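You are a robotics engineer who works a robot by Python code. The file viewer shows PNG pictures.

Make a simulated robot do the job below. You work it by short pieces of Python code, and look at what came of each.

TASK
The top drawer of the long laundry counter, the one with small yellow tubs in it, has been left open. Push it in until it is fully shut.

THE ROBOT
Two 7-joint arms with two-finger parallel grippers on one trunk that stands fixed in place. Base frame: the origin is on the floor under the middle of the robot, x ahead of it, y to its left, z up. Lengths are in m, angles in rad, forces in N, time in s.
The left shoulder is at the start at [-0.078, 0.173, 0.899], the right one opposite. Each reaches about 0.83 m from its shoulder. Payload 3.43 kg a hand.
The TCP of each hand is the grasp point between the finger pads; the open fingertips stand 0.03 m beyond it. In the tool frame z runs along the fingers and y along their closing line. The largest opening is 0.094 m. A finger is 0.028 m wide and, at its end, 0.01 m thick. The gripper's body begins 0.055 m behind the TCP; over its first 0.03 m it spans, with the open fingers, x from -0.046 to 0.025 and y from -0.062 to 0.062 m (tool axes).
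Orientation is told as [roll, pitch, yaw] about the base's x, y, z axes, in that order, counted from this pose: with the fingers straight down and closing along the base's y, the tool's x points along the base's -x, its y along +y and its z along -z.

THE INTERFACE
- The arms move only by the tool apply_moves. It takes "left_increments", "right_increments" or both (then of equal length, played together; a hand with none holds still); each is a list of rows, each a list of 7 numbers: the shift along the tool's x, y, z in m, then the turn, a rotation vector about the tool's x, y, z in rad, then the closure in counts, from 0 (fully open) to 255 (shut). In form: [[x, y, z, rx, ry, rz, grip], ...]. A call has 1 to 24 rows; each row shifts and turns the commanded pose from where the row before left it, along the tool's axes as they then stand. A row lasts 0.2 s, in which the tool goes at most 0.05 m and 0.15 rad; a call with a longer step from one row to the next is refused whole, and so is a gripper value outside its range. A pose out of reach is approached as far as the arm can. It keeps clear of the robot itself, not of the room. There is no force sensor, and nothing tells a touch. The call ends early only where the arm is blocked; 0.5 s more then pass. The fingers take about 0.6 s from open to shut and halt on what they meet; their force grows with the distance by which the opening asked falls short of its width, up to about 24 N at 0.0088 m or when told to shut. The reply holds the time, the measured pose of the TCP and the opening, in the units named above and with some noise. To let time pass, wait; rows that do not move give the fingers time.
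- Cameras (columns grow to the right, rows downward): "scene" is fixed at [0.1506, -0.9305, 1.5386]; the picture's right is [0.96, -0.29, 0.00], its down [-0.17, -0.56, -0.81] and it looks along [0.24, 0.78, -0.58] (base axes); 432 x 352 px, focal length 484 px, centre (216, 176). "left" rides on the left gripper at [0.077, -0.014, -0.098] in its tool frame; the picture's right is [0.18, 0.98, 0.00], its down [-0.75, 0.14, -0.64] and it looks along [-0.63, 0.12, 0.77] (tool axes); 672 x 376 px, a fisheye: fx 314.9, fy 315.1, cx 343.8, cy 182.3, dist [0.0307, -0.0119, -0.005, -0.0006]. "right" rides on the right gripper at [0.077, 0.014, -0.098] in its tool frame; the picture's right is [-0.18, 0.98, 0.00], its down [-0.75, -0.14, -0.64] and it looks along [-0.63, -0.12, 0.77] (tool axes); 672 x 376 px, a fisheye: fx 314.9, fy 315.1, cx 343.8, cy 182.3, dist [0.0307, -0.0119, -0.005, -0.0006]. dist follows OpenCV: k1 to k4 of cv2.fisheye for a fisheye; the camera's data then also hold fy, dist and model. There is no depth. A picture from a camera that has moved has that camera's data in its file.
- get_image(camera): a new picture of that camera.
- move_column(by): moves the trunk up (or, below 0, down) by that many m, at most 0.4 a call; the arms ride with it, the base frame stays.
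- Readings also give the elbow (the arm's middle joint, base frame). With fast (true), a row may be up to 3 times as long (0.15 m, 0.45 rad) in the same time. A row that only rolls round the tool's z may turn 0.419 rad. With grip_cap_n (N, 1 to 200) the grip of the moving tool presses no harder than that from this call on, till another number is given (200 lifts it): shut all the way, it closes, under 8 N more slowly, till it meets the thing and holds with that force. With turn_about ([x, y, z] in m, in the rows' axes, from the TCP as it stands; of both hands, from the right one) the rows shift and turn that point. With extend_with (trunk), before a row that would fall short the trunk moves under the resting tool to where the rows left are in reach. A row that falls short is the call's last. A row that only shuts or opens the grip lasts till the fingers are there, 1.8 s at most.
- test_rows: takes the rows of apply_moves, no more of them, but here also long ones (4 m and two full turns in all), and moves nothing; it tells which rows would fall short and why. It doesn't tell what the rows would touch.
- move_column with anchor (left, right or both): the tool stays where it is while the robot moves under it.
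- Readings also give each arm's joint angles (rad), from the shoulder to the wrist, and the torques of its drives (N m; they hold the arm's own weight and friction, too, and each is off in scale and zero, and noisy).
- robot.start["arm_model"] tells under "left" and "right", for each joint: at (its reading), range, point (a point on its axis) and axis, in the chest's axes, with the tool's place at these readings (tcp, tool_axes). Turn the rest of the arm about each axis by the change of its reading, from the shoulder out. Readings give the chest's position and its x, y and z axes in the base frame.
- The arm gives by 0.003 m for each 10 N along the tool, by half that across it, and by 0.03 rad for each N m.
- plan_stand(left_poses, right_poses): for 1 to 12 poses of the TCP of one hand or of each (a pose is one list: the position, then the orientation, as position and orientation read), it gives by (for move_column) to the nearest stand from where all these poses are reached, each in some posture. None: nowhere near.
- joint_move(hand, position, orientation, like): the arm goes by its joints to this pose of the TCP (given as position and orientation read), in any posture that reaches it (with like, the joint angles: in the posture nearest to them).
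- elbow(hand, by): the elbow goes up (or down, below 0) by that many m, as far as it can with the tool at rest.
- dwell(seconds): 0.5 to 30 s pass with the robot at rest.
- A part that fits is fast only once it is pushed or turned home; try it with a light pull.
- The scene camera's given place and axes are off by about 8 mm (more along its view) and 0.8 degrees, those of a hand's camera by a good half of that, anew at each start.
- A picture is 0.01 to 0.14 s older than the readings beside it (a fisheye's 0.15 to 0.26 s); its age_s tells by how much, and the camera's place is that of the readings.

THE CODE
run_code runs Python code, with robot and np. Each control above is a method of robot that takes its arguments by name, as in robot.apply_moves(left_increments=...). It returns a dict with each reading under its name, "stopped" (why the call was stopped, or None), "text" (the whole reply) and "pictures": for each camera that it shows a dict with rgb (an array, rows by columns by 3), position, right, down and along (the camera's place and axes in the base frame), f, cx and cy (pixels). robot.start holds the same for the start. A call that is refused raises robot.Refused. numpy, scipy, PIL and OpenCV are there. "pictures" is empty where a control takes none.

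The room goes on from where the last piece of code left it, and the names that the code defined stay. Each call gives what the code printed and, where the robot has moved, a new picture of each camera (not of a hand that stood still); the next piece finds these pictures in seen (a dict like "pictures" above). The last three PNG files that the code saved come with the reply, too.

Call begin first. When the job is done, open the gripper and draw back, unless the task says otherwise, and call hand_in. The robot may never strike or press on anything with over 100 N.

Request:
begin()

```text
The code runs in /workdir/runs/start0.
t: 0.0
left_position: [0.4187, 0.0953, 0.9315]
left_orientation: [-0.001, 0.0, -0.001]
left_finger_gap: 0.0942
left_joint angles: [-0.41, 0.482, -0.021, 1.168, -0.387, 1.45, 0.398]
left_joint torques: [-4.96, -14.79, 2.79, -6.34, 0.04, -0.08, -0.01]
left_elbow: [0.1375, 0.1983, 1.1406]
right_position: [0.3828, -0.3089, 0.945]
right_orientation: [-0.001, 0.0, -0.002]
right_finger_gap: 0.0937
right_joint angles: [-0.082, 0.243, -0.152, 1.264, -0.297, 1.421, -0.084]
right_joint torques: [-3.04, -10.34, 2.07, -3.74, 0.01, 0.07, -0.11]
right_elbow: [0.0871, -0.2756, 1.1606]
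trunk travel left (down, up): [-0.175, 0.16]
chest position: [-0.1078, 0.0007, 0.9052]
chest axes: [[0.9816, -0.0002, -0.1909], [0.0002, 1.0, 0.0], [0.1909, 0.0, 0.9816]]
at 0 s; pictures: scene, right, left
```

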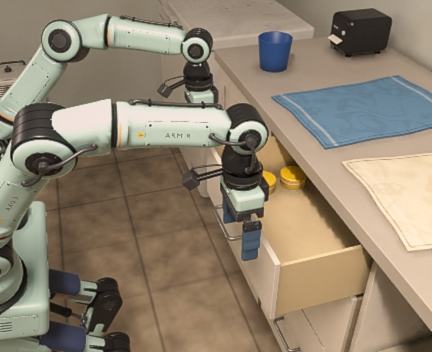

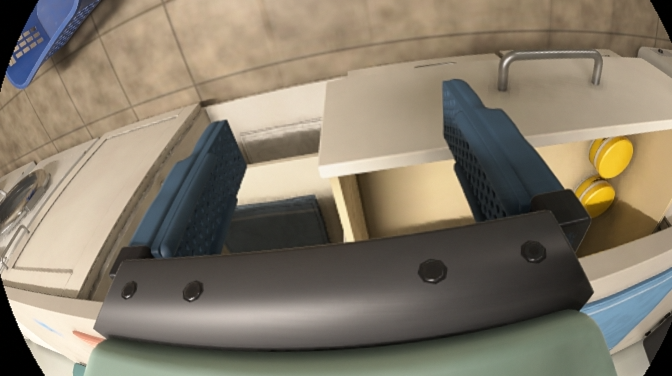

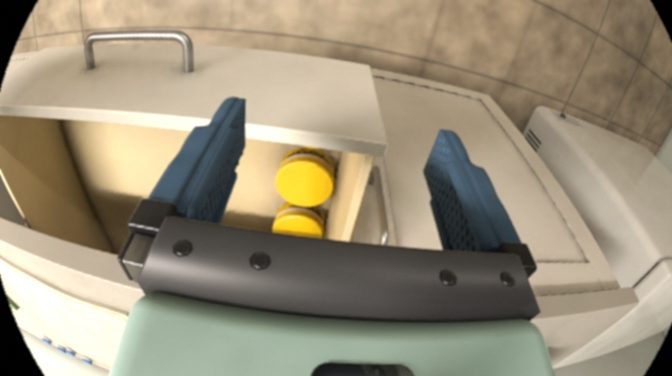

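```python
import cv2, json
from PIL import Image
S=robot.start
print(S.keys())
for k,p in S['pictures'].items():
    print(k,{a:(b if a!='rgb' else b.shape) for a,b in p.items()})
    im=Image.fromarray(p['rgb']); s=3 if k=='scene' else 2
    im.resize((im.width*s,im.height*s),Image.BICUBIC).save(f'{k}0.png')
print(S['arm_model'])
```

```text
dict_keys(['stopped', 'text', 't', 'left_position', 'left_orientation', 'left_finger_gap', 'left_joint angles', 'left_joint torques', 'left_elbow', 'right_position', 'right_orientation', 'right_finger_gap', 'right_joint angles', 'right_joint torques', 'right_elbow', 'trunk travel left (down, up)', 'chest position', 'chest axes', 'pictures', 'arm_model'])
scene {'position': array([ 0.1506, -0.9305,  1.5386]), 'right': array([ 0.9574, -0.2888,  0.    ]), 'down': array([-0.1678, -0.5562, -0.8139]), 'along': array([ 0.2351,  0.7792, -0.581 ]), 'f': 483.6, 'cx': 216.0, 'cy': 176.0, 'age_s': 0.023, 'rgb': (352, 432, 3)}
right {'position': array([ 0.3064, -0.2969,  1.042 ]), 'right': array([0.184 , 0.9829, 0.001 ]), 'down': array([ 0.7541, -0.1418,  0.6413]), 'along': array([ 0.6305, -0.1173, -0.7673]), 'f': 314.9, 'cx': 343.8, 'cy': 182.3, 'fy': 315.1, 'dist': array([ 0.0307, -0.0119, -0.005 , -0.0006]), 'model': 'fisheye', 'age_s': 0.223, 'rgb': (376, 672, 3)}
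left {'position': array([0.3417, 0.0788, 1.0298]), 'right': array([-0.1844,  0.9829, -0.0017]), 'down': array([0.7532, 0.1424, 0.6422]), 'along': array([ 0.6314,  0.1171, -0.7665]), 'f': 314.9, 'cx': 343.8, 'cy': 182.3, 'fy': 315.1, 'dist': array([ 0.0307, -0.0119, -0.005 , -0.0006]), 'model': 'fisheye', 'age_s': 0.185, 'rgb': (376, 672, 3)}
{'left': {'at': [-0.41033, 0.48189, -0.02007, 1.16763, -0.38781, 1.45037, 0.39741], 'range': [[-2.25147, 2.25147], [-1.46608, 2.05949], [-2.56563, 2.56563], [0.03491, 2.56563], [-2.86234, 2.86234], [-2.00713, 2.00713], [-3.00197, 3.00197]], 'point': [[0.03, 0.1192, -0.1485], [0.03, 0.1734, 0.0], [0.0711, 0.186, 0.0866], [0.1961, 0.1986, 0.2774], [0.2863, 0.1729, 0.3166], [0.4728, 0.0951, 0.328], [0.4862, 0.0951, 0.2593]], 'axis': [[0.0, 0.3429, 0.9394], [0.3988, 0.8614, -0.3144], [-0.425, -0.1302, -0.8958], [0.3824, 0.8711, -0.3081], [-0.9214, 0.3844, -0.0568], [0.3801, 0.922, 0.0739], [-0.1909, 0.0001, 0.9816]], 'slides': [False, False, False, False, False, False, False], 'tcp': [0.5119, 0.0951, 0.1268], 'tool_axes': [[-0.9816, 0.0002, -0.1909], [0.0002, 1.0, 0.0], [0.1909, -0.0001, -0.9816]]}, 'right': {'at': [-0.08151, 0.24225, -0.15167, 1.26309, -0.29723, 1.42157, -0.08343], 'range': [[-2.25147, 2.25147], [-1.46608, 2.05949], [-2.56563, 2.56563], [0.03491, 2.56563], [-2.86234, 2.86234], [-2.00713, 2.00713], [-3.00197, 3.00197]], 'point': [[0.03, -0.1192, -0.1485], [0.03, -0.1734, 0.0], [0.0531, -0.2039, 0.0889], [0.1415, -0.2744, 0.2874], [0.2339, -0.293, 0.3252], [0.4354, -0.3097, 0.3337], [0.4488, -0.3097, 0.265]], 'axis': [[0.0, 0.3429, -0.9394], [-0.0814, 0.9363, 0.3418], [0.239, -0.3146, 0.9187], [0.0657, 0.9491, 0.3079], [0.9957, -0.0826, 0.0422], [0.082, 0.9965, 0.0161], [0.1911, 0.0002, -0.9816]], 'slides': [False, False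, False, False, False, False, False], 'tcp': [0.4746, -0.3097, 0.1325], 'tool_axes': [[-0.9816, 0.0003, -0.1911], [0.0002, 1.0, 0.0002], [0.1911, 0.0002, -0.9816]]}}
at 0 s; pictures: scene0.png, right0.png, left0.png
```

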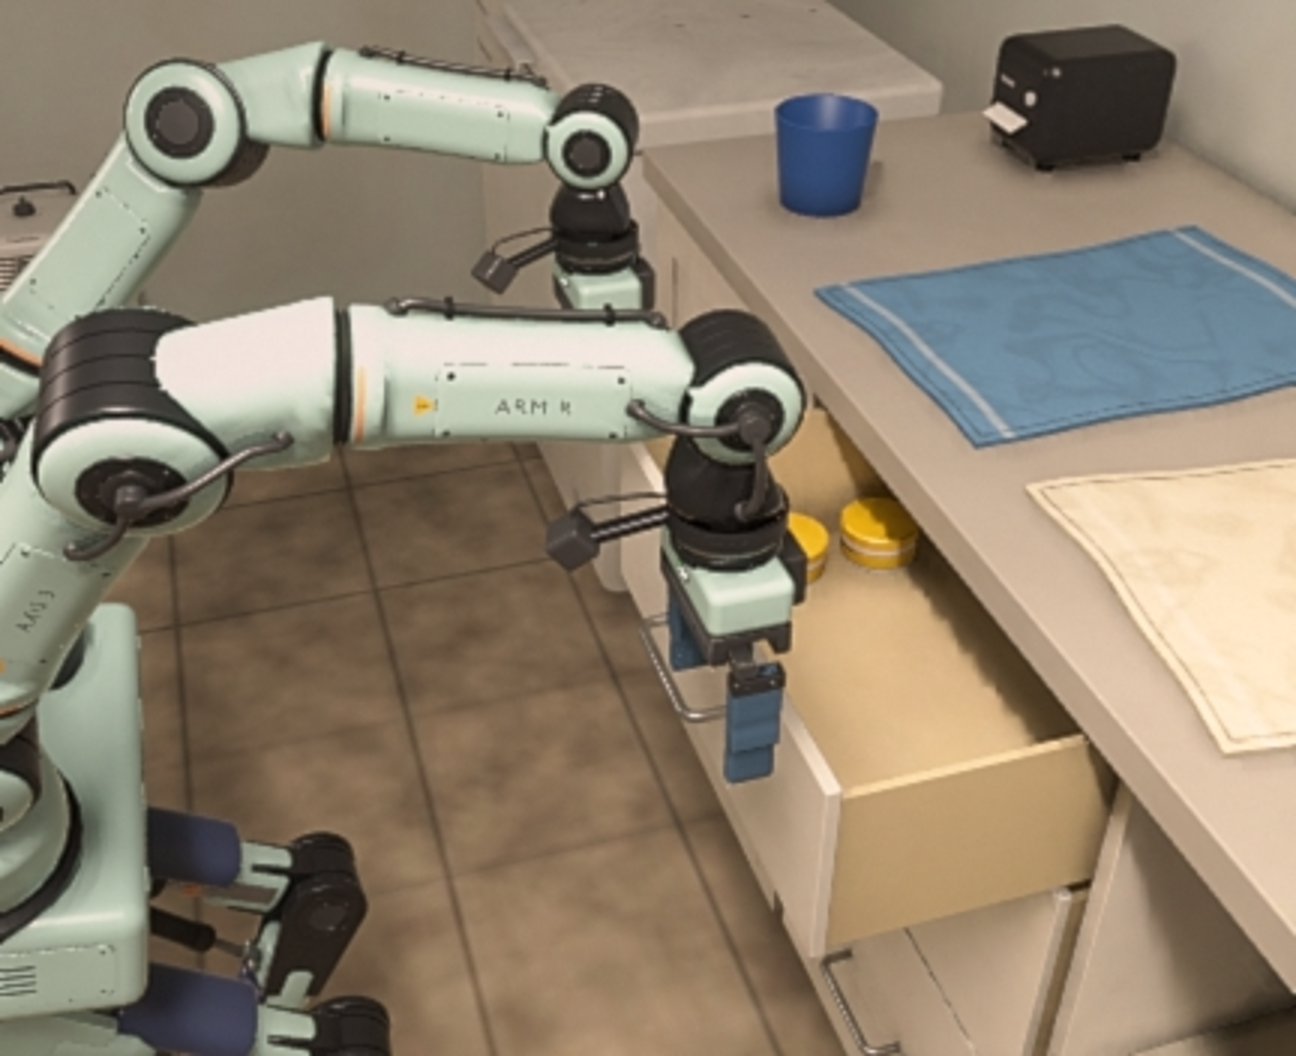

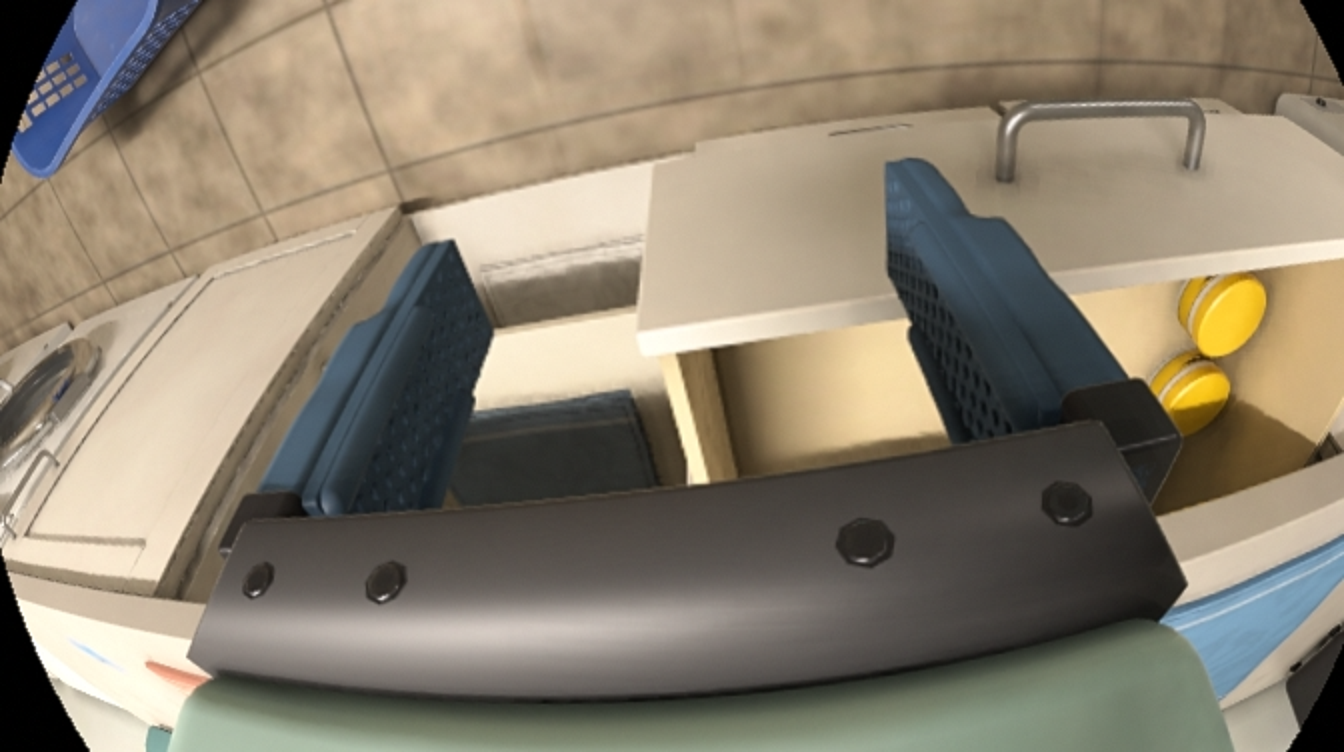

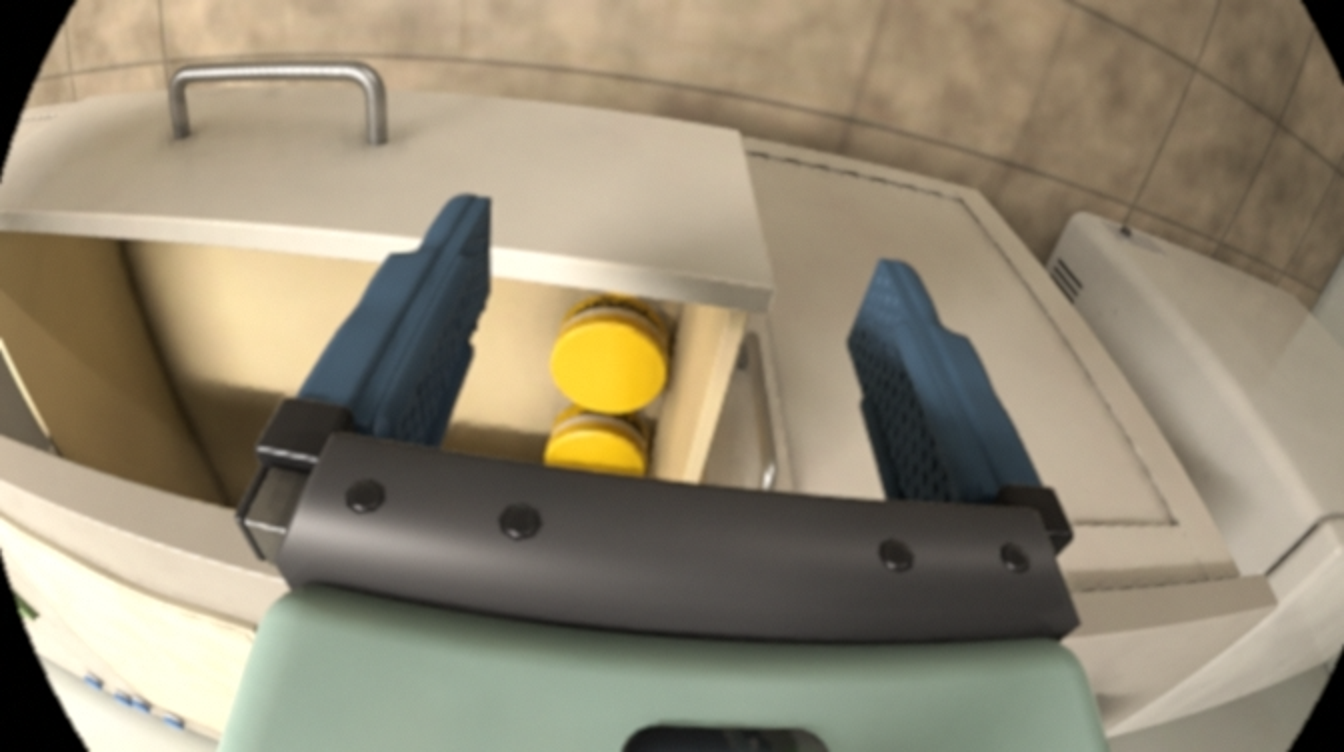

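```python
from scipy.spatial.transform import Rotation as Rot
def ray(p,u,v):
    if p.get('model')=='fisheye':
        K=np.array([[p['f'],0,p['cx']],[0,p['fy'],p['cy']],[0,0,1]])
        xd=(u-p['cx'])/p['f']; yd=(v-p['cy'])/p['fy']; td=np.hypot(xd,yd); th=td
        k=p['dist']
        for _ in range(30):
            th=td/(1+k[0]*th**2+k[1]*th**4+k[2]*th**6+k[3]*th**8)
        d=np.array([np.sin(th)*xd/td,np.sin(th)*yd/td,np.cos(th)])
    else:
        d=np.array([(u-p['cx'])/p['f'],(v-p['cy'])/p['f'],1.])
    w=d[0]*p['right']+d[1]*p['down']+d[2]*p['along']
    return np.array(p['position']),w/np.linalg.norm(w)
def proj(p,X):
    d=np.array(X)-p['position']; c=np.array([d@p['right'],d@p['down'],d@p['along']])
    if p.get('model')=='fisheye':
        r=np.hypot(c[0],c[1]); th=np.arctan2(r,c[2]); k=p['dist']
        td=th*(1+k[0]*th**2+k[1]*th**4+k[2]*th**6+k[3]*th**8)
        return np.array([p['cx']+p['f']*td*c[0]/r,p['cy']+p['fy']*td*c[1]/r])
    return np.array([p['cx']+p['f']*c[0]/c[2],p['cy']+p['f']*c[1]/c[2]])
def tri(*rays):
    A=np.zeros((3,3));b=np.zeros(3)
    for o,d in rays:
        M=np.eye(3)-np.outer(d,d);A+=M;b+=M@o
    X=np.linalg.solve(A,b)
    return X.round(4),[round(float(np.linalg.norm(np.cross(X-o,d))),4) for o,d in rays]
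def plane(r,ax,val):
    o,d=r; return (o+d*(val-o[ax])/d[ax]).round(4)
P0=S['pictures']
L=lambda u,v:ray(P0['left'],(u-.5)/2,(v-.5)/2)
R=lambda u,v:ray(P0['right'],(u-.5)/2,(v-.5)/2)
C=lambda u,v:ray(P0['scene'],(u-1)/3,(v-1)/3)
print('foot -y',tri(L(181,136),R(1005,180)))
print('foot +y',tri(L(377,141),R(1192,168)))
print('bar -y',tri(L(178,76),R(1013,113),C(690,717)))
print('bar +y',tri(L(370,72),R(1195,108),C(645,627)))
print('corner -y outer',tri(R(637,333),C(828,795)))
print('corner -y inner',tri(R(643,355),C(840,792)))
print('corner -y bottom',tri(R(654,165),C(812,958)))
print('tub',tri(L(609,365),R(1231,314)))
print('tub2',tri(R(1200,397),C(878,520)))
```

```text
foot -y (array([ 0.4469, -0.1624,  0.7714]), [0.0052, 0.0052])
foot +y (array([ 0.4444, -0.042 ,  0.7748]), [0.0043, 0.0043])
bar -y (array([ 0.4141, -0.1578,  0.7744]), [0.0046, 0.009, 0.0049])
bar +y (array([ 0.4122, -0.0445,  0.7757]), [0.0042, 0.0079, 0.0041])
corner -y outer (array([ 0.4436, -0.3394,  0.8614]), [0.0057, 0.0057])
corner -y inner (array([ 0.4526, -0.3394,  0.862 ]), [0.0049, 0.0049])
corner -y bottom (array([ 0.4419, -0.3405,  0.7037]), [0.0061, 0.0061])
tub (array([0.5865, 0.0763, 0.7386]), [0.003, 0.003])
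tub2 (array([0.6966, 0.1059, 0.7215]), [0.0057, 0.0057])
at 0 s; pictures: none, as the robot has not moved
```

```python
print('check top corner',plane(C(828,795),1,-0.3394))
print('lower drawer top outer',plane(C(1060,895),1,-0.3394))
print('lower drawer top inner',plane(C(1072,892),1,-0.3394))
print('side meets counter',plane(C(1088,737),1,-0.325))
print('left corner',plane(L(773,289),2,0.861),plane(L(773,289),0,0.445), plane(L(739,131),0,0.445))
for z in (0.88,0.9,0.92):
    print(z,'counter top edge',plane(C(643,153),2,z),plane(C(1296,945),2,z), 'L corner',plane(L(1275,603),2,z))
print('counter corner',tri(C(643,153),L(1275,603)))
print('counter corner low',tri(C(643,175),L(1268,577)))
R0=np.array([[-1,0,0],[0,1,0],[0,0,-1.]])
def Rt(rpy): return Rot.from_euler('xyz',rpy).as_matrix()@R0
def rows_to(pos,rpy,tp,trpy,grip,step=0.04,astep=0.12,n=None):
    Ra,Rb=Rt(rpy),Rt(trpy); pos=np.array(pos,float);tp=np.array(tp,float)
    rv=Rot.from_matrix(Ra.T@Rb).as_rotvec()
    if n is None: n=int(max(1,np.ceil(np.linalg.norm(tp-pos)/step),np.ceil(np.linalg.norm(rv)/astep)))
    rows=[];Rc=Ra.copy()
    for i in range(n):
        rows.append([float(a) for a in list(Rc.T@(tp-pos)/n)+list(rv/n)]+[grip])
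        Rc=Rc@Rot.from_rotvec(rv/n).as_matrix()
    return rows
rp,ro=S['right_position'],S['right_orientation']
for pit in (-0.8,-1.05,-1.25):
    a=rows_to(rp,ro,[0.35,-0.2,0.95],[0,pit/2,0],255,n=4)+rows_to([0.35,-0.2,0.95],[0,pit/2,0],[0.37,-0.1,0.83],[0,pit,0],255,n=4)+rows_to([0.37,-0.1,0.83],[0,pit,0],[0.69,-0.1,0.83],[0,pit,0],255,n=8)
    print(pit,robot.test_rows(right_increments=a)['text'])
```

```text
check top corner [ 0.4477 -0.3394  0.8658]
lower drawer top outer [ 0.6429 -0.3394  0.7042]
lower drawer top inner [ 0.6528 -0.3394  0.7042]
side meets counter [ 0.646  -0.325   0.8484]
left corner [0.4445 0.1255 0.861 ] [0.445  0.1257 0.8601] [0.445  0.1251 0.7048]
0.88 counter top edge [0.6394 0.7149 0.88  ] [ 0.6471 -0.5335  0.88  ] L corner [0.6425 0.676  0.88  ]
0.9 counter top edge [0.6245 0.6649 0.9   ] [ 0.632  -0.5455  0.9   ] L corner [0.6023 0.5962 0.9   ]
0.92 counter top edge [0.6097 0.615  0.92  ] [ 0.617  -0.5576  0.92  ] L corner [0.5622 0.5165 0.92  ]
counter corner (array([0.6321, 0.6695, 0.8896]), [0.0095, 0.0095])
counter corner low (array([0.633 , 0.6783, 0.8599]), [0.0075, 0.0075])
-0.8 right hand would fall short: row 16 (row 16: the arm is stretched; short by 0.007 m and 0.0 rad; the last pose is in reach with the trunk moved by 0.05 m; with extend_with the robot looks for a place from which the rows are in reach)
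-1.05 every row is in reach
-1.25 every row is in reach
at 0 s; pictures: scene
```

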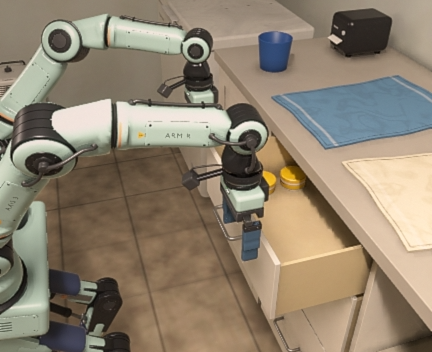

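```python
PIT=-1.2
a=rows_to(rp,ro,[0.34,-0.2,0.95],[0,-0.6,0],255,n=7)+rows_to([0.34,-0.2,0.95],[0,-0.6,0],[0.345,-0.102,0.88],[0,PIT,0],255,n=7)
print(robot.test_rows(right_increments=a)['text'])
r=robot.apply_moves(right_increments=a)
print(r['text'])
```

```text
every row is in reach
t: 3.3
left_position: [0.4189, 0.0954, 0.9315]
left_orientation: [-0.001, 0.0, -0.001]
left_finger_gap: 0.0942
left_joint angles: [-0.41, 0.482, -0.021, 1.168, -0.387, 1.45, 0.398]
left_joint torques: [-4.96, -14.75, 2.74, -6.46, 0.11, -0.07, -0.03]
left_elbow: [0.1375, 0.1983, 1.1406]
right_position: [0.3434, -0.1023, 0.8812]
right_orientation: [0.004, -1.199, -0.006]
right_finger_gap: 0.0003
right_joint angles: [-0.113, 0.12, 0.333, 2.552, -2.534, 1.019, 2.487]
right_joint torques: [-2.73, -6.53, 2.61, -2.02, -0.73, 1.5, -0.02]
right_elbow: [0.0469, -0.2641, 1.1841]
right joints allow a turn about the tool's z of: [0.524, -5.585]
trunk travel left (down, up): [-0.175, 0.16]
chest position: [-0.1076, 0.0008, 0.9052]
chest axes: [[0.9816, 0.0, -0.1911], [0.0, 1.0, -0.0001], [0.1911, 0.0001, 0.9816]]
at 3 s; pictures: scene, right
```

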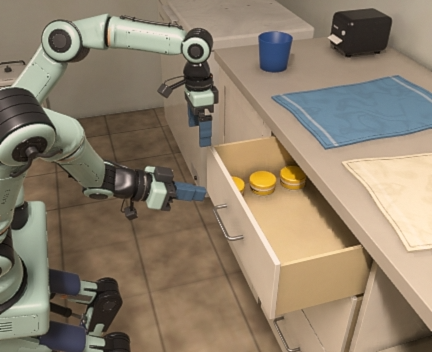

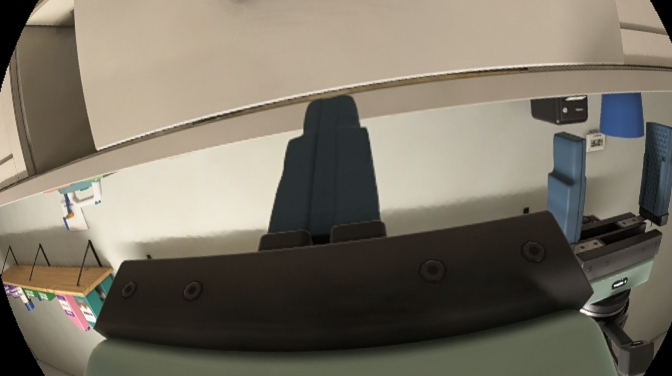

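```python
cmd=np.array([0.345,-0.102,0.88]); O=[0,PIT,0]
def go(tp,step=0.02,grip=255):
    global cmd,r
    r=robot.apply_moves(right_increments=rows_to(cmd,O,tp,O,grip,step=step))
    cmd=np.array(tp,float)
    print('cmd',cmd,'pos',r['right_position'],r['right_orientation'],'tq',r['right_joint torques'],'stopped',r['stopped'])
    return r
def big(p,name,s=3,box=None):
    im=Image.fromarray(p['rgb'])
    if box: im=im.crop(box)
    im.resize((im.width*s,im.height*s),Image.BICUBIC).save(name)
go([0.39,-0.102,0.826],0.012)
print(r['text'])
big(robot.get_image(camera='scene')['pictures']['scene'],'s.png')
big(robot.get_image(camera='left')['pictures']['left'],'l.png',2)
```

```text
cmd [ 0.39  -0.102  0.826] pos [0.3903, -0.1027, 0.8232] [0.002, -1.201, -0.003] tq [-2.92, -9.04, 3.15, -1.42, -0.74, 1.46, -0.06] stopped None
t: 5.0
left_position: [0.4187, 0.0953, 0.9315]
left_orientation: [-0.001, 0.0, -0.001]
left_finger_gap: 0.0942
left_joint angles: [-0.41, 0.482, -0.021, 1.168, -0.387, 1.45, 0.398]
left_joint torques: [-5.0, -14.66, 2.73, -6.52, 0.07, -0.08, -0.02]
left_elbow: [0.1375, 0.1983, 1.1406]
right_position: [0.3903, -0.1027, 0.8232]
right_orientation: [0.002, -1.201, -0.003]
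right_finger_gap: 0.0003
right_joint angles: [-0.049, 0.37, 0.278, 2.417, -2.709, 1.105, 2.541]
right_joint torques: [-2.92, -9.04, 3.15, -1.42, -0.74, 1.46, -0.06]
right_elbow: [0.1201, -0.2565, 1.1422]
right joints allow a turn about the tool's z of: [0.524, -6.109]
trunk travel left (down, up): [-0.175, 0.16]
chest position: [-0.1077, 0.0007, 0.9052]
chest axes: [[0.9816, 0.0, -0.191], [0.0, 1.0, 0.0], [0.191, 0.0, 0.9816]]
at 5 s; pictures: scene, right, s.png, l.png
```

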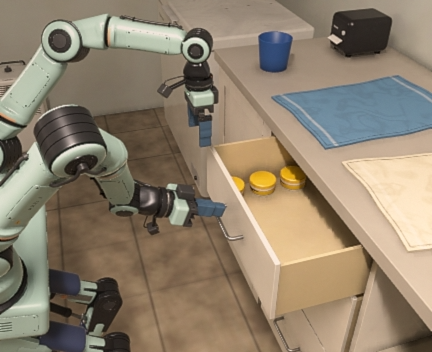

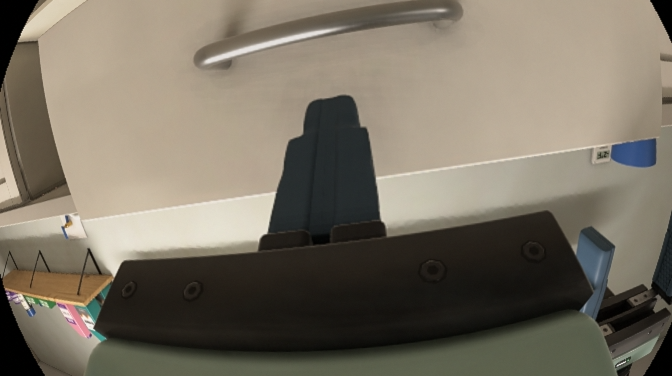

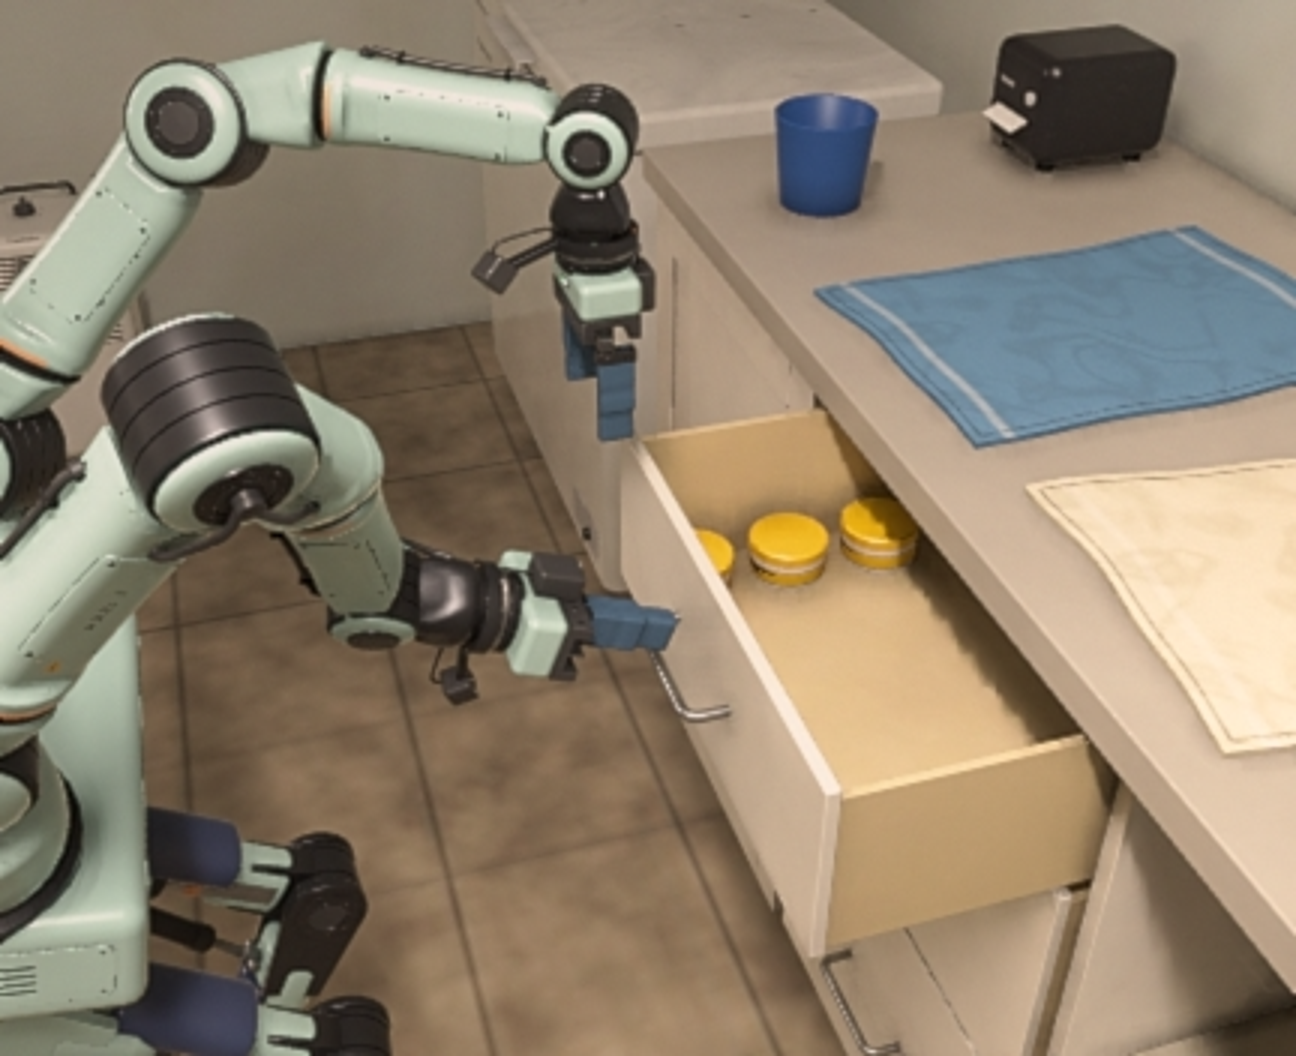

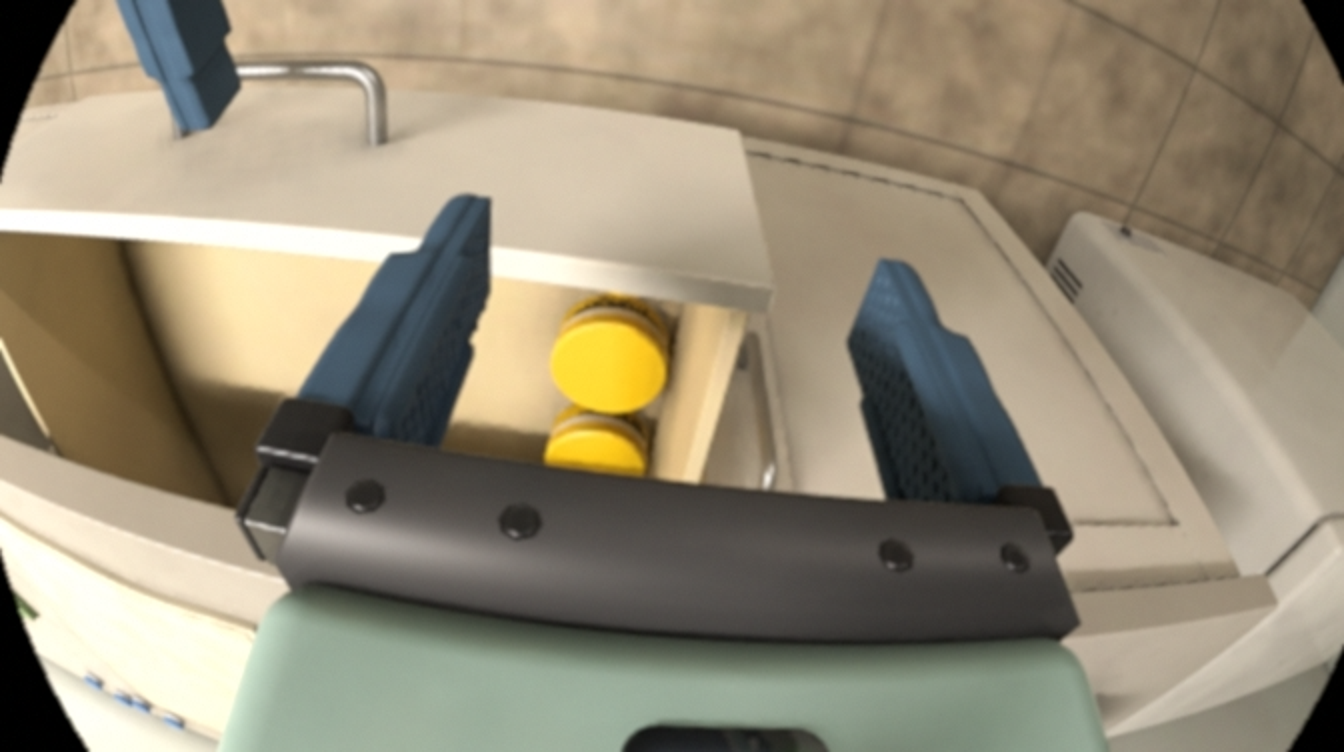

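```python
go([0.42,-0.102,0.826],0.004)
go([0.46,-0.102,0.826],0.005)
big(robot.get_image(camera='scene')['pictures']['scene'],'s.png')
```

```text
cmd [ 0.42  -0.102  0.826] pos [0.4189, -0.1021, 0.8253] [0.0, -1.199, -0.002] tq [-3.43, -9.44, 3.28, -2.44, -0.71, 1.45, -0.08] stopped None
cmd [ 0.46  -0.102  0.826] pos [0.4597, -0.1013, 0.8246] [0.0, -1.199, -0.003] tq [-4.98, -10.56, 4.05, -3.14, -0.85, 1.47, -0.1] stopped None
at 9 s; pictures: scene, right, s.png
```

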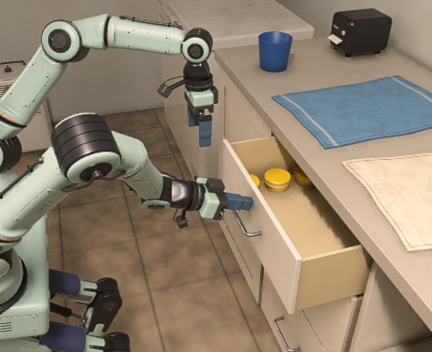

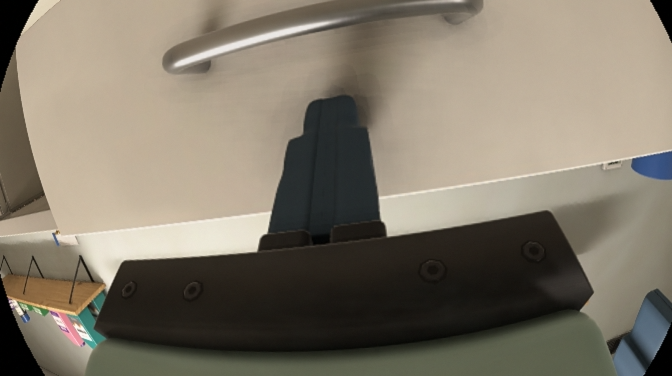

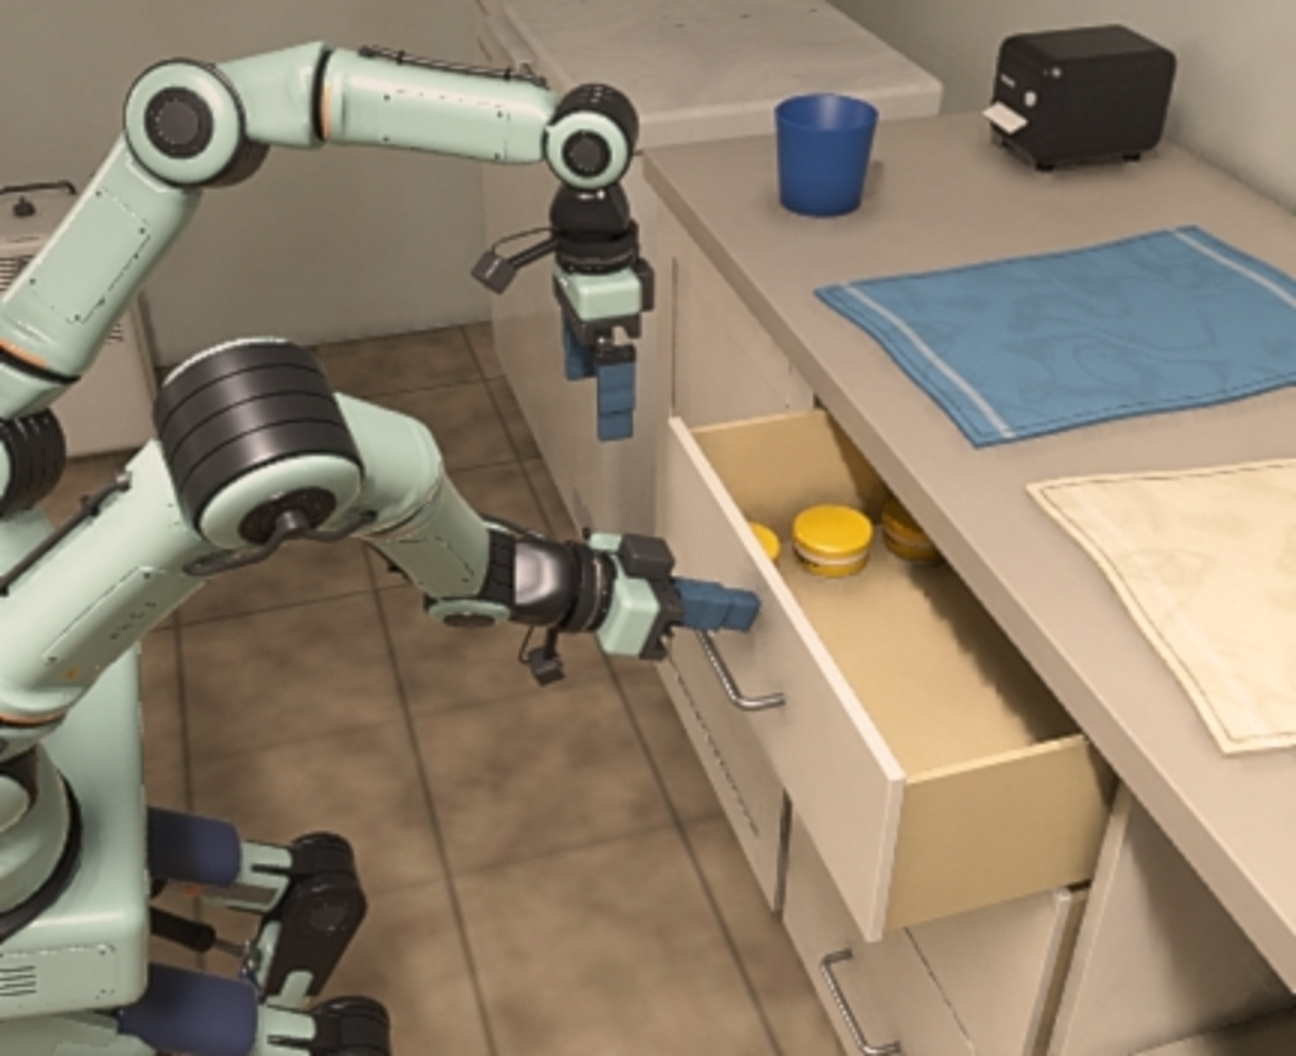

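```python
print('corner now',plane(C(892,779),1,-0.3394), 'bottom',plane(C(868,941),1,-0.3394),'bottom start',plane(C(812,958),1,-0.3394))
go([0.58,-0.102,0.826],0.006)
ps=robot.get_image(camera='scene')['pictures']['scene']
big(ps,'s.png',6,(220,130,432,352))
big(robot.get_image(camera='left')['pictures']['left'],'l.png',2)
```

```text
corner now [ 0.4918 -0.3394  0.8672] bottom [ 0.4903 -0.3394  0.7076] bottom start [ 0.4481 -0.3394  0.7045]
cmd [ 0.58  -0.102  0.826] pos [0.5808, -0.1027, 0.8256] [-0.002, -1.198, 0.005] tq [-5.45, -13.18, 4.51, -3.86, -0.81, 1.15, -0.1] stopped None
at 14 s; pictures: scene, right, s.png, l.png
```

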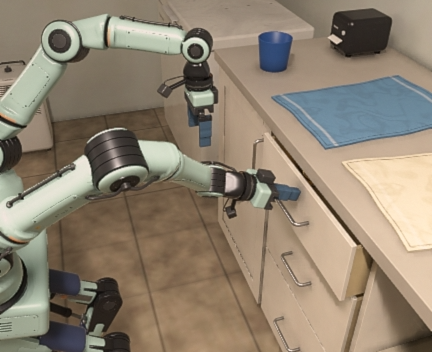

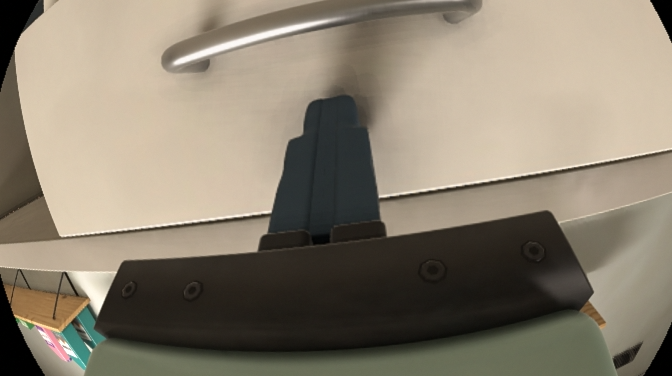

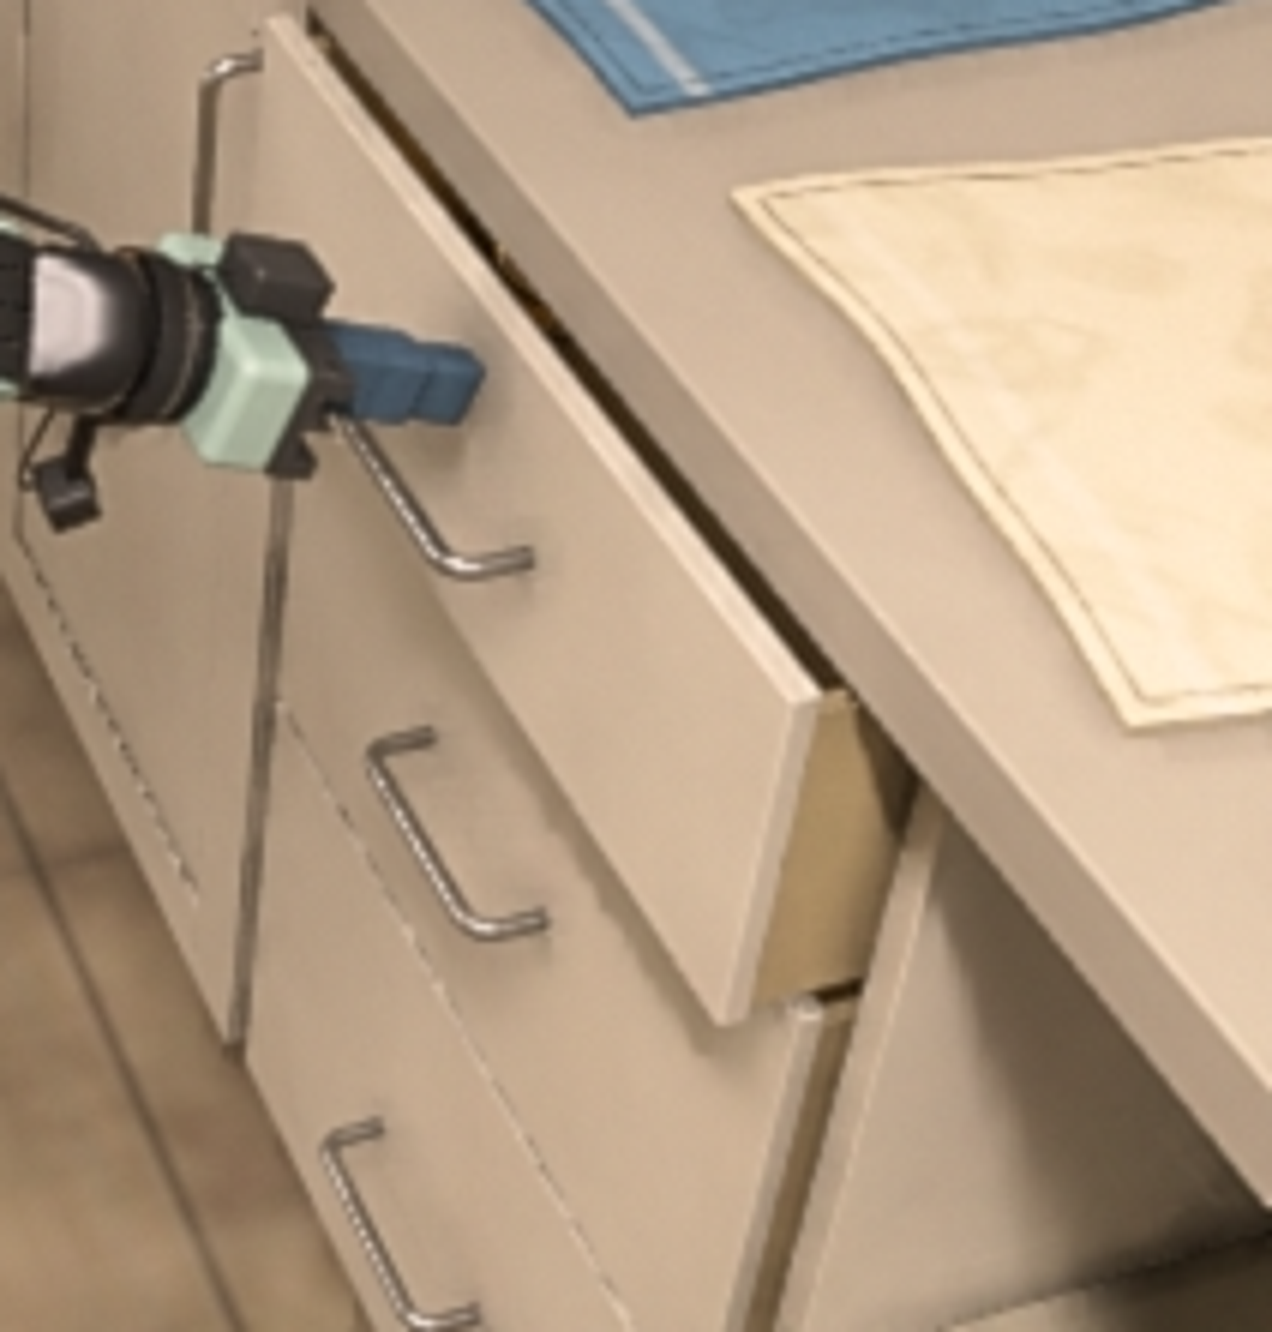

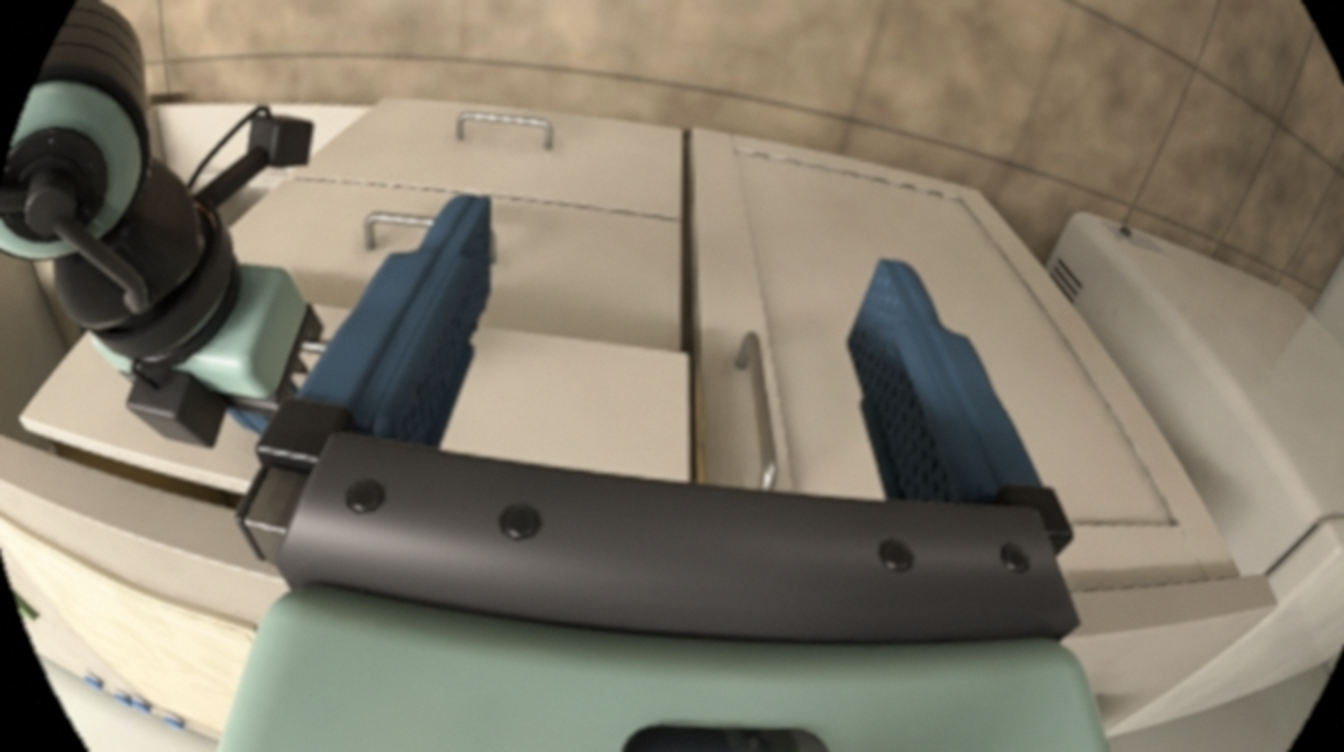

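```python
Z=lambda u,v:ray(ps,220+(u-2.5)/6,130+(v-2.5)/6)
print(plane(Z(718,1025),1,-0.3394),plane(Z(797,1013),1,-0.3394))
for x in (0.592,0.600,0.604):
    go([x,-0.102,0.826],0.003)
ps=robot.get_image(camera='scene')['pictures']['scene']
big(ps,'s.png',6,(220,130,432,352))
```

```text
[ 0.6087 -0.3394  0.708 ] [ 0.6417 -0.3394  0.7033]
cmd [ 0.592 -0.102  0.826] pos [0.5906, -0.1034, 0.825] [-0.001, -1.198, 0.005] tq [-6.4, -13.29, 4.73, -3.68, -0.65, 1.12, -0.18] stopped None
cmd [ 0.6   -0.102  0.826] pos [0.6001, -0.1022, 0.8248] [-0.002, -1.198, 0.006] tq [-5.6, -14.21, 4.54, -4.17, -0.72, 1.39, -0.12] stopped None
cmd [ 0.604 -0.102  0.826] pos [0.6035, -0.1027, 0.8267] [-0.001, -1.198, 0.005] tq [-5.62, -13.88, 4.04, -3.43, -0.65, 1.26, -0.03] stopped None
at 17 s; pictures: scene, right, s.png
```

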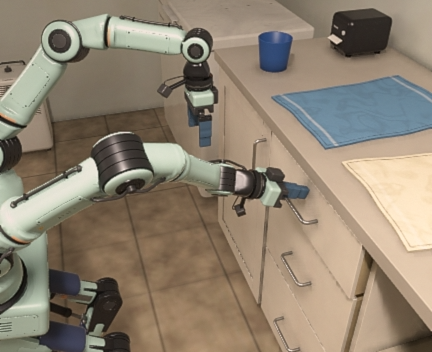

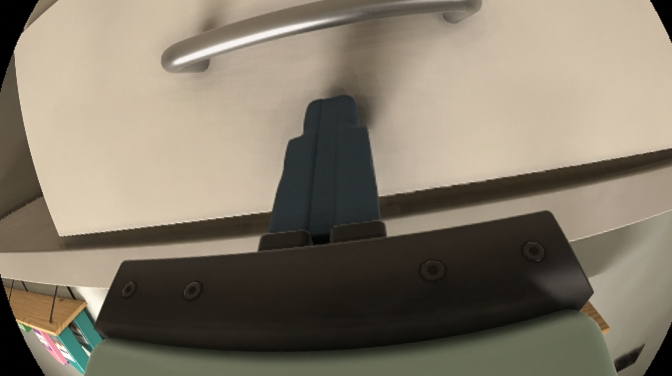

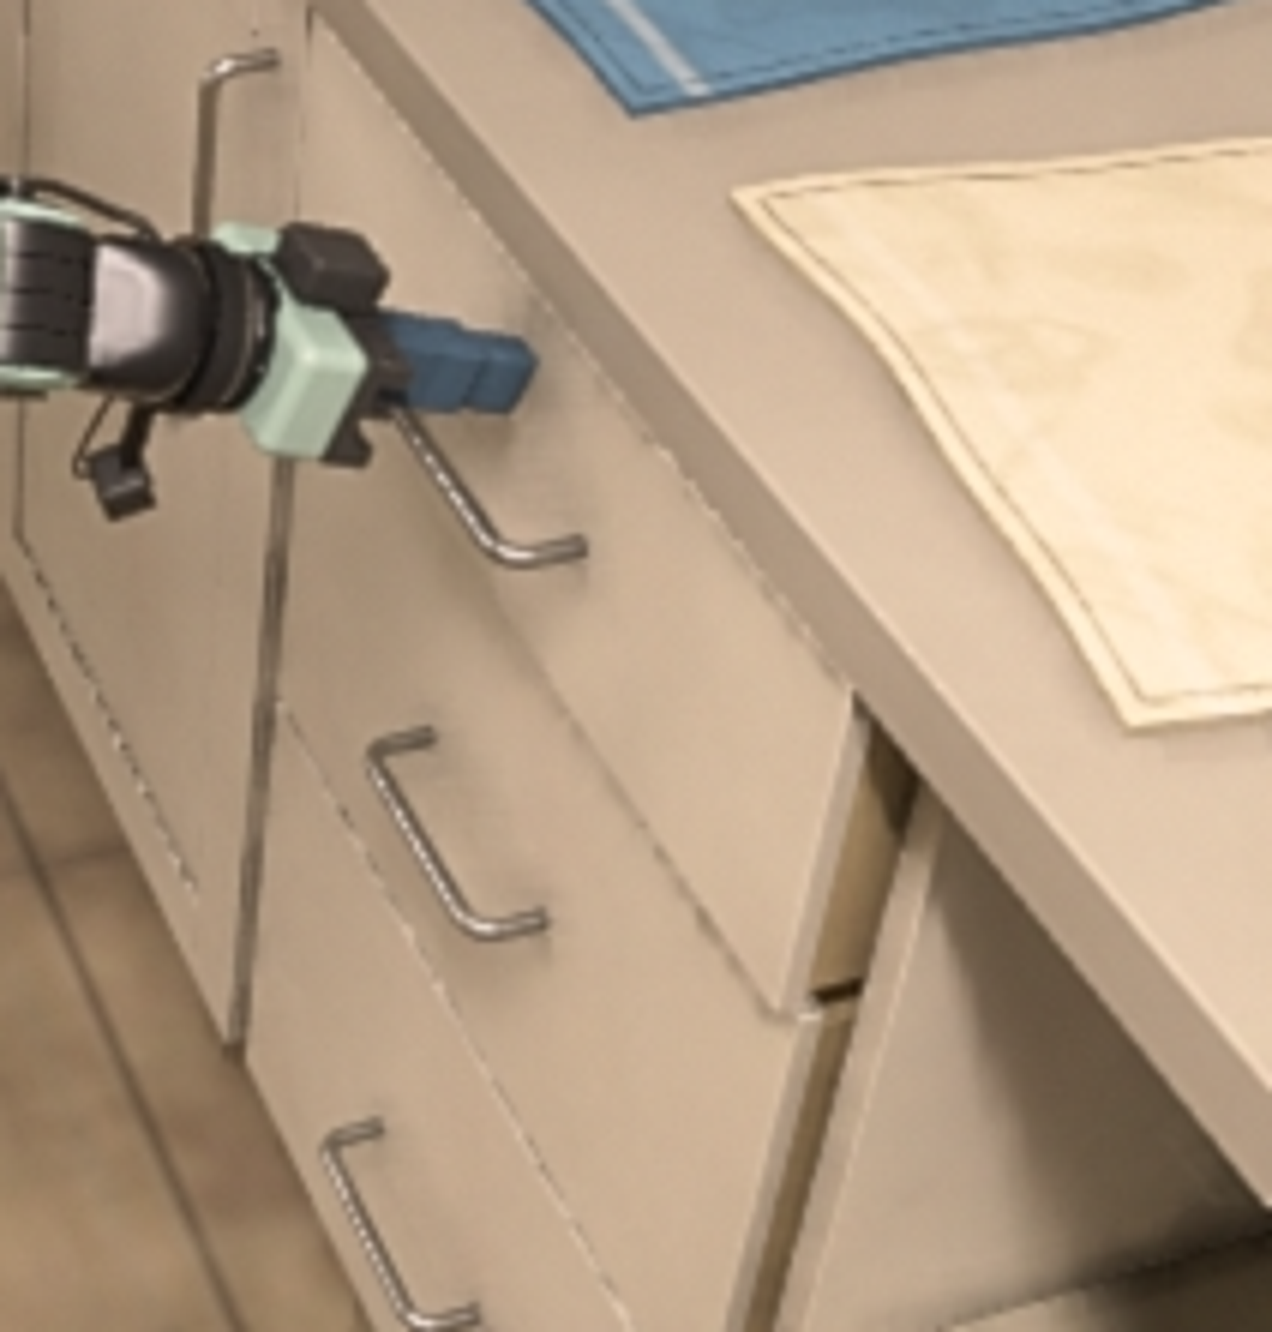

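```python
base=np.array([-5.6,-14.0,4.3,-3.8,-0.68,1.3,-0.08])
for x in np.arange(0.606,0.6201,0.002):
    go([round(x,4),-0.102,0.826],0.0021)
    d=np.array(r['right_joint torques'])-base
    if r['stopped'] or np.linalg.norm(d)>4 or x-r['right_position'][0]>0.0035: print('contact',d);break
ps=robot.get_image(camera='scene')['pictures']['scene']
big(ps,'s.png',6,(220,130,432,352))
```

```text
cmd [ 0.606 -0.102  0.826] pos [0.6049, -0.1034, 0.8268] [-0.002, -1.2, 0.006] tq [-4.37, -13.14, 4.05, -3.52, -0.54, 1.15, -0.01] stopped None
cmd [ 0.608 -0.102  0.826] pos [0.6079, -0.102, 0.8255] [-0.001, -1.2, 0.003] tq [-5.83, -13.81, 3.32, -3.89, -0.55, 1.18, -0.14] stopped None
cmd [ 0.61  -0.102  0.826] pos [0.6108, -0.1024, 0.826] [-0.002, -1.198, 0.005] tq [-5.84, -14.04, 3.98, -3.68, -0.65, 1.16, -0.11] stopped None
cmd [ 0.612 -0.102  0.826] pos [0.6106, -0.1016, 0.8269] [-0.002, -1.198, 0.006] tq [-6.05, -14.35, 4.47, -3.87, -0.64, 1.15, -0.13] stopped None
cmd [ 0.614 -0.102  0.826] pos [0.6135, -0.1028, 0.827] [-0.002, -1.198, 0.005] tq [-6.51, -14.26, 4.44, -3.87, -0.7, 1.09, -0.09] stopped None
cmd [ 0.616 -0.102  0.826] pos [0.6144, -0.1026, 0.8265] [-0.001, -1.198, 0.005] tq [-6.25, -13.75, 4.5, -4.33, -0.75, 1.0, -0.17] stopped None
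cmd [ 0.618 -0.102  0.826] pos [0.6144, -0.1026, 0.8265] [-0.001, -1.198, 0.005] tq [-6.87, -13.96, 4.3, -5.12, -0.85, 1.15, -0.14] stopped None
contact [-1.27  0.04  0.   -1.32 -0.17 -0.15 -0.06]
at 20 s; pictures: scene, right, s.png
```

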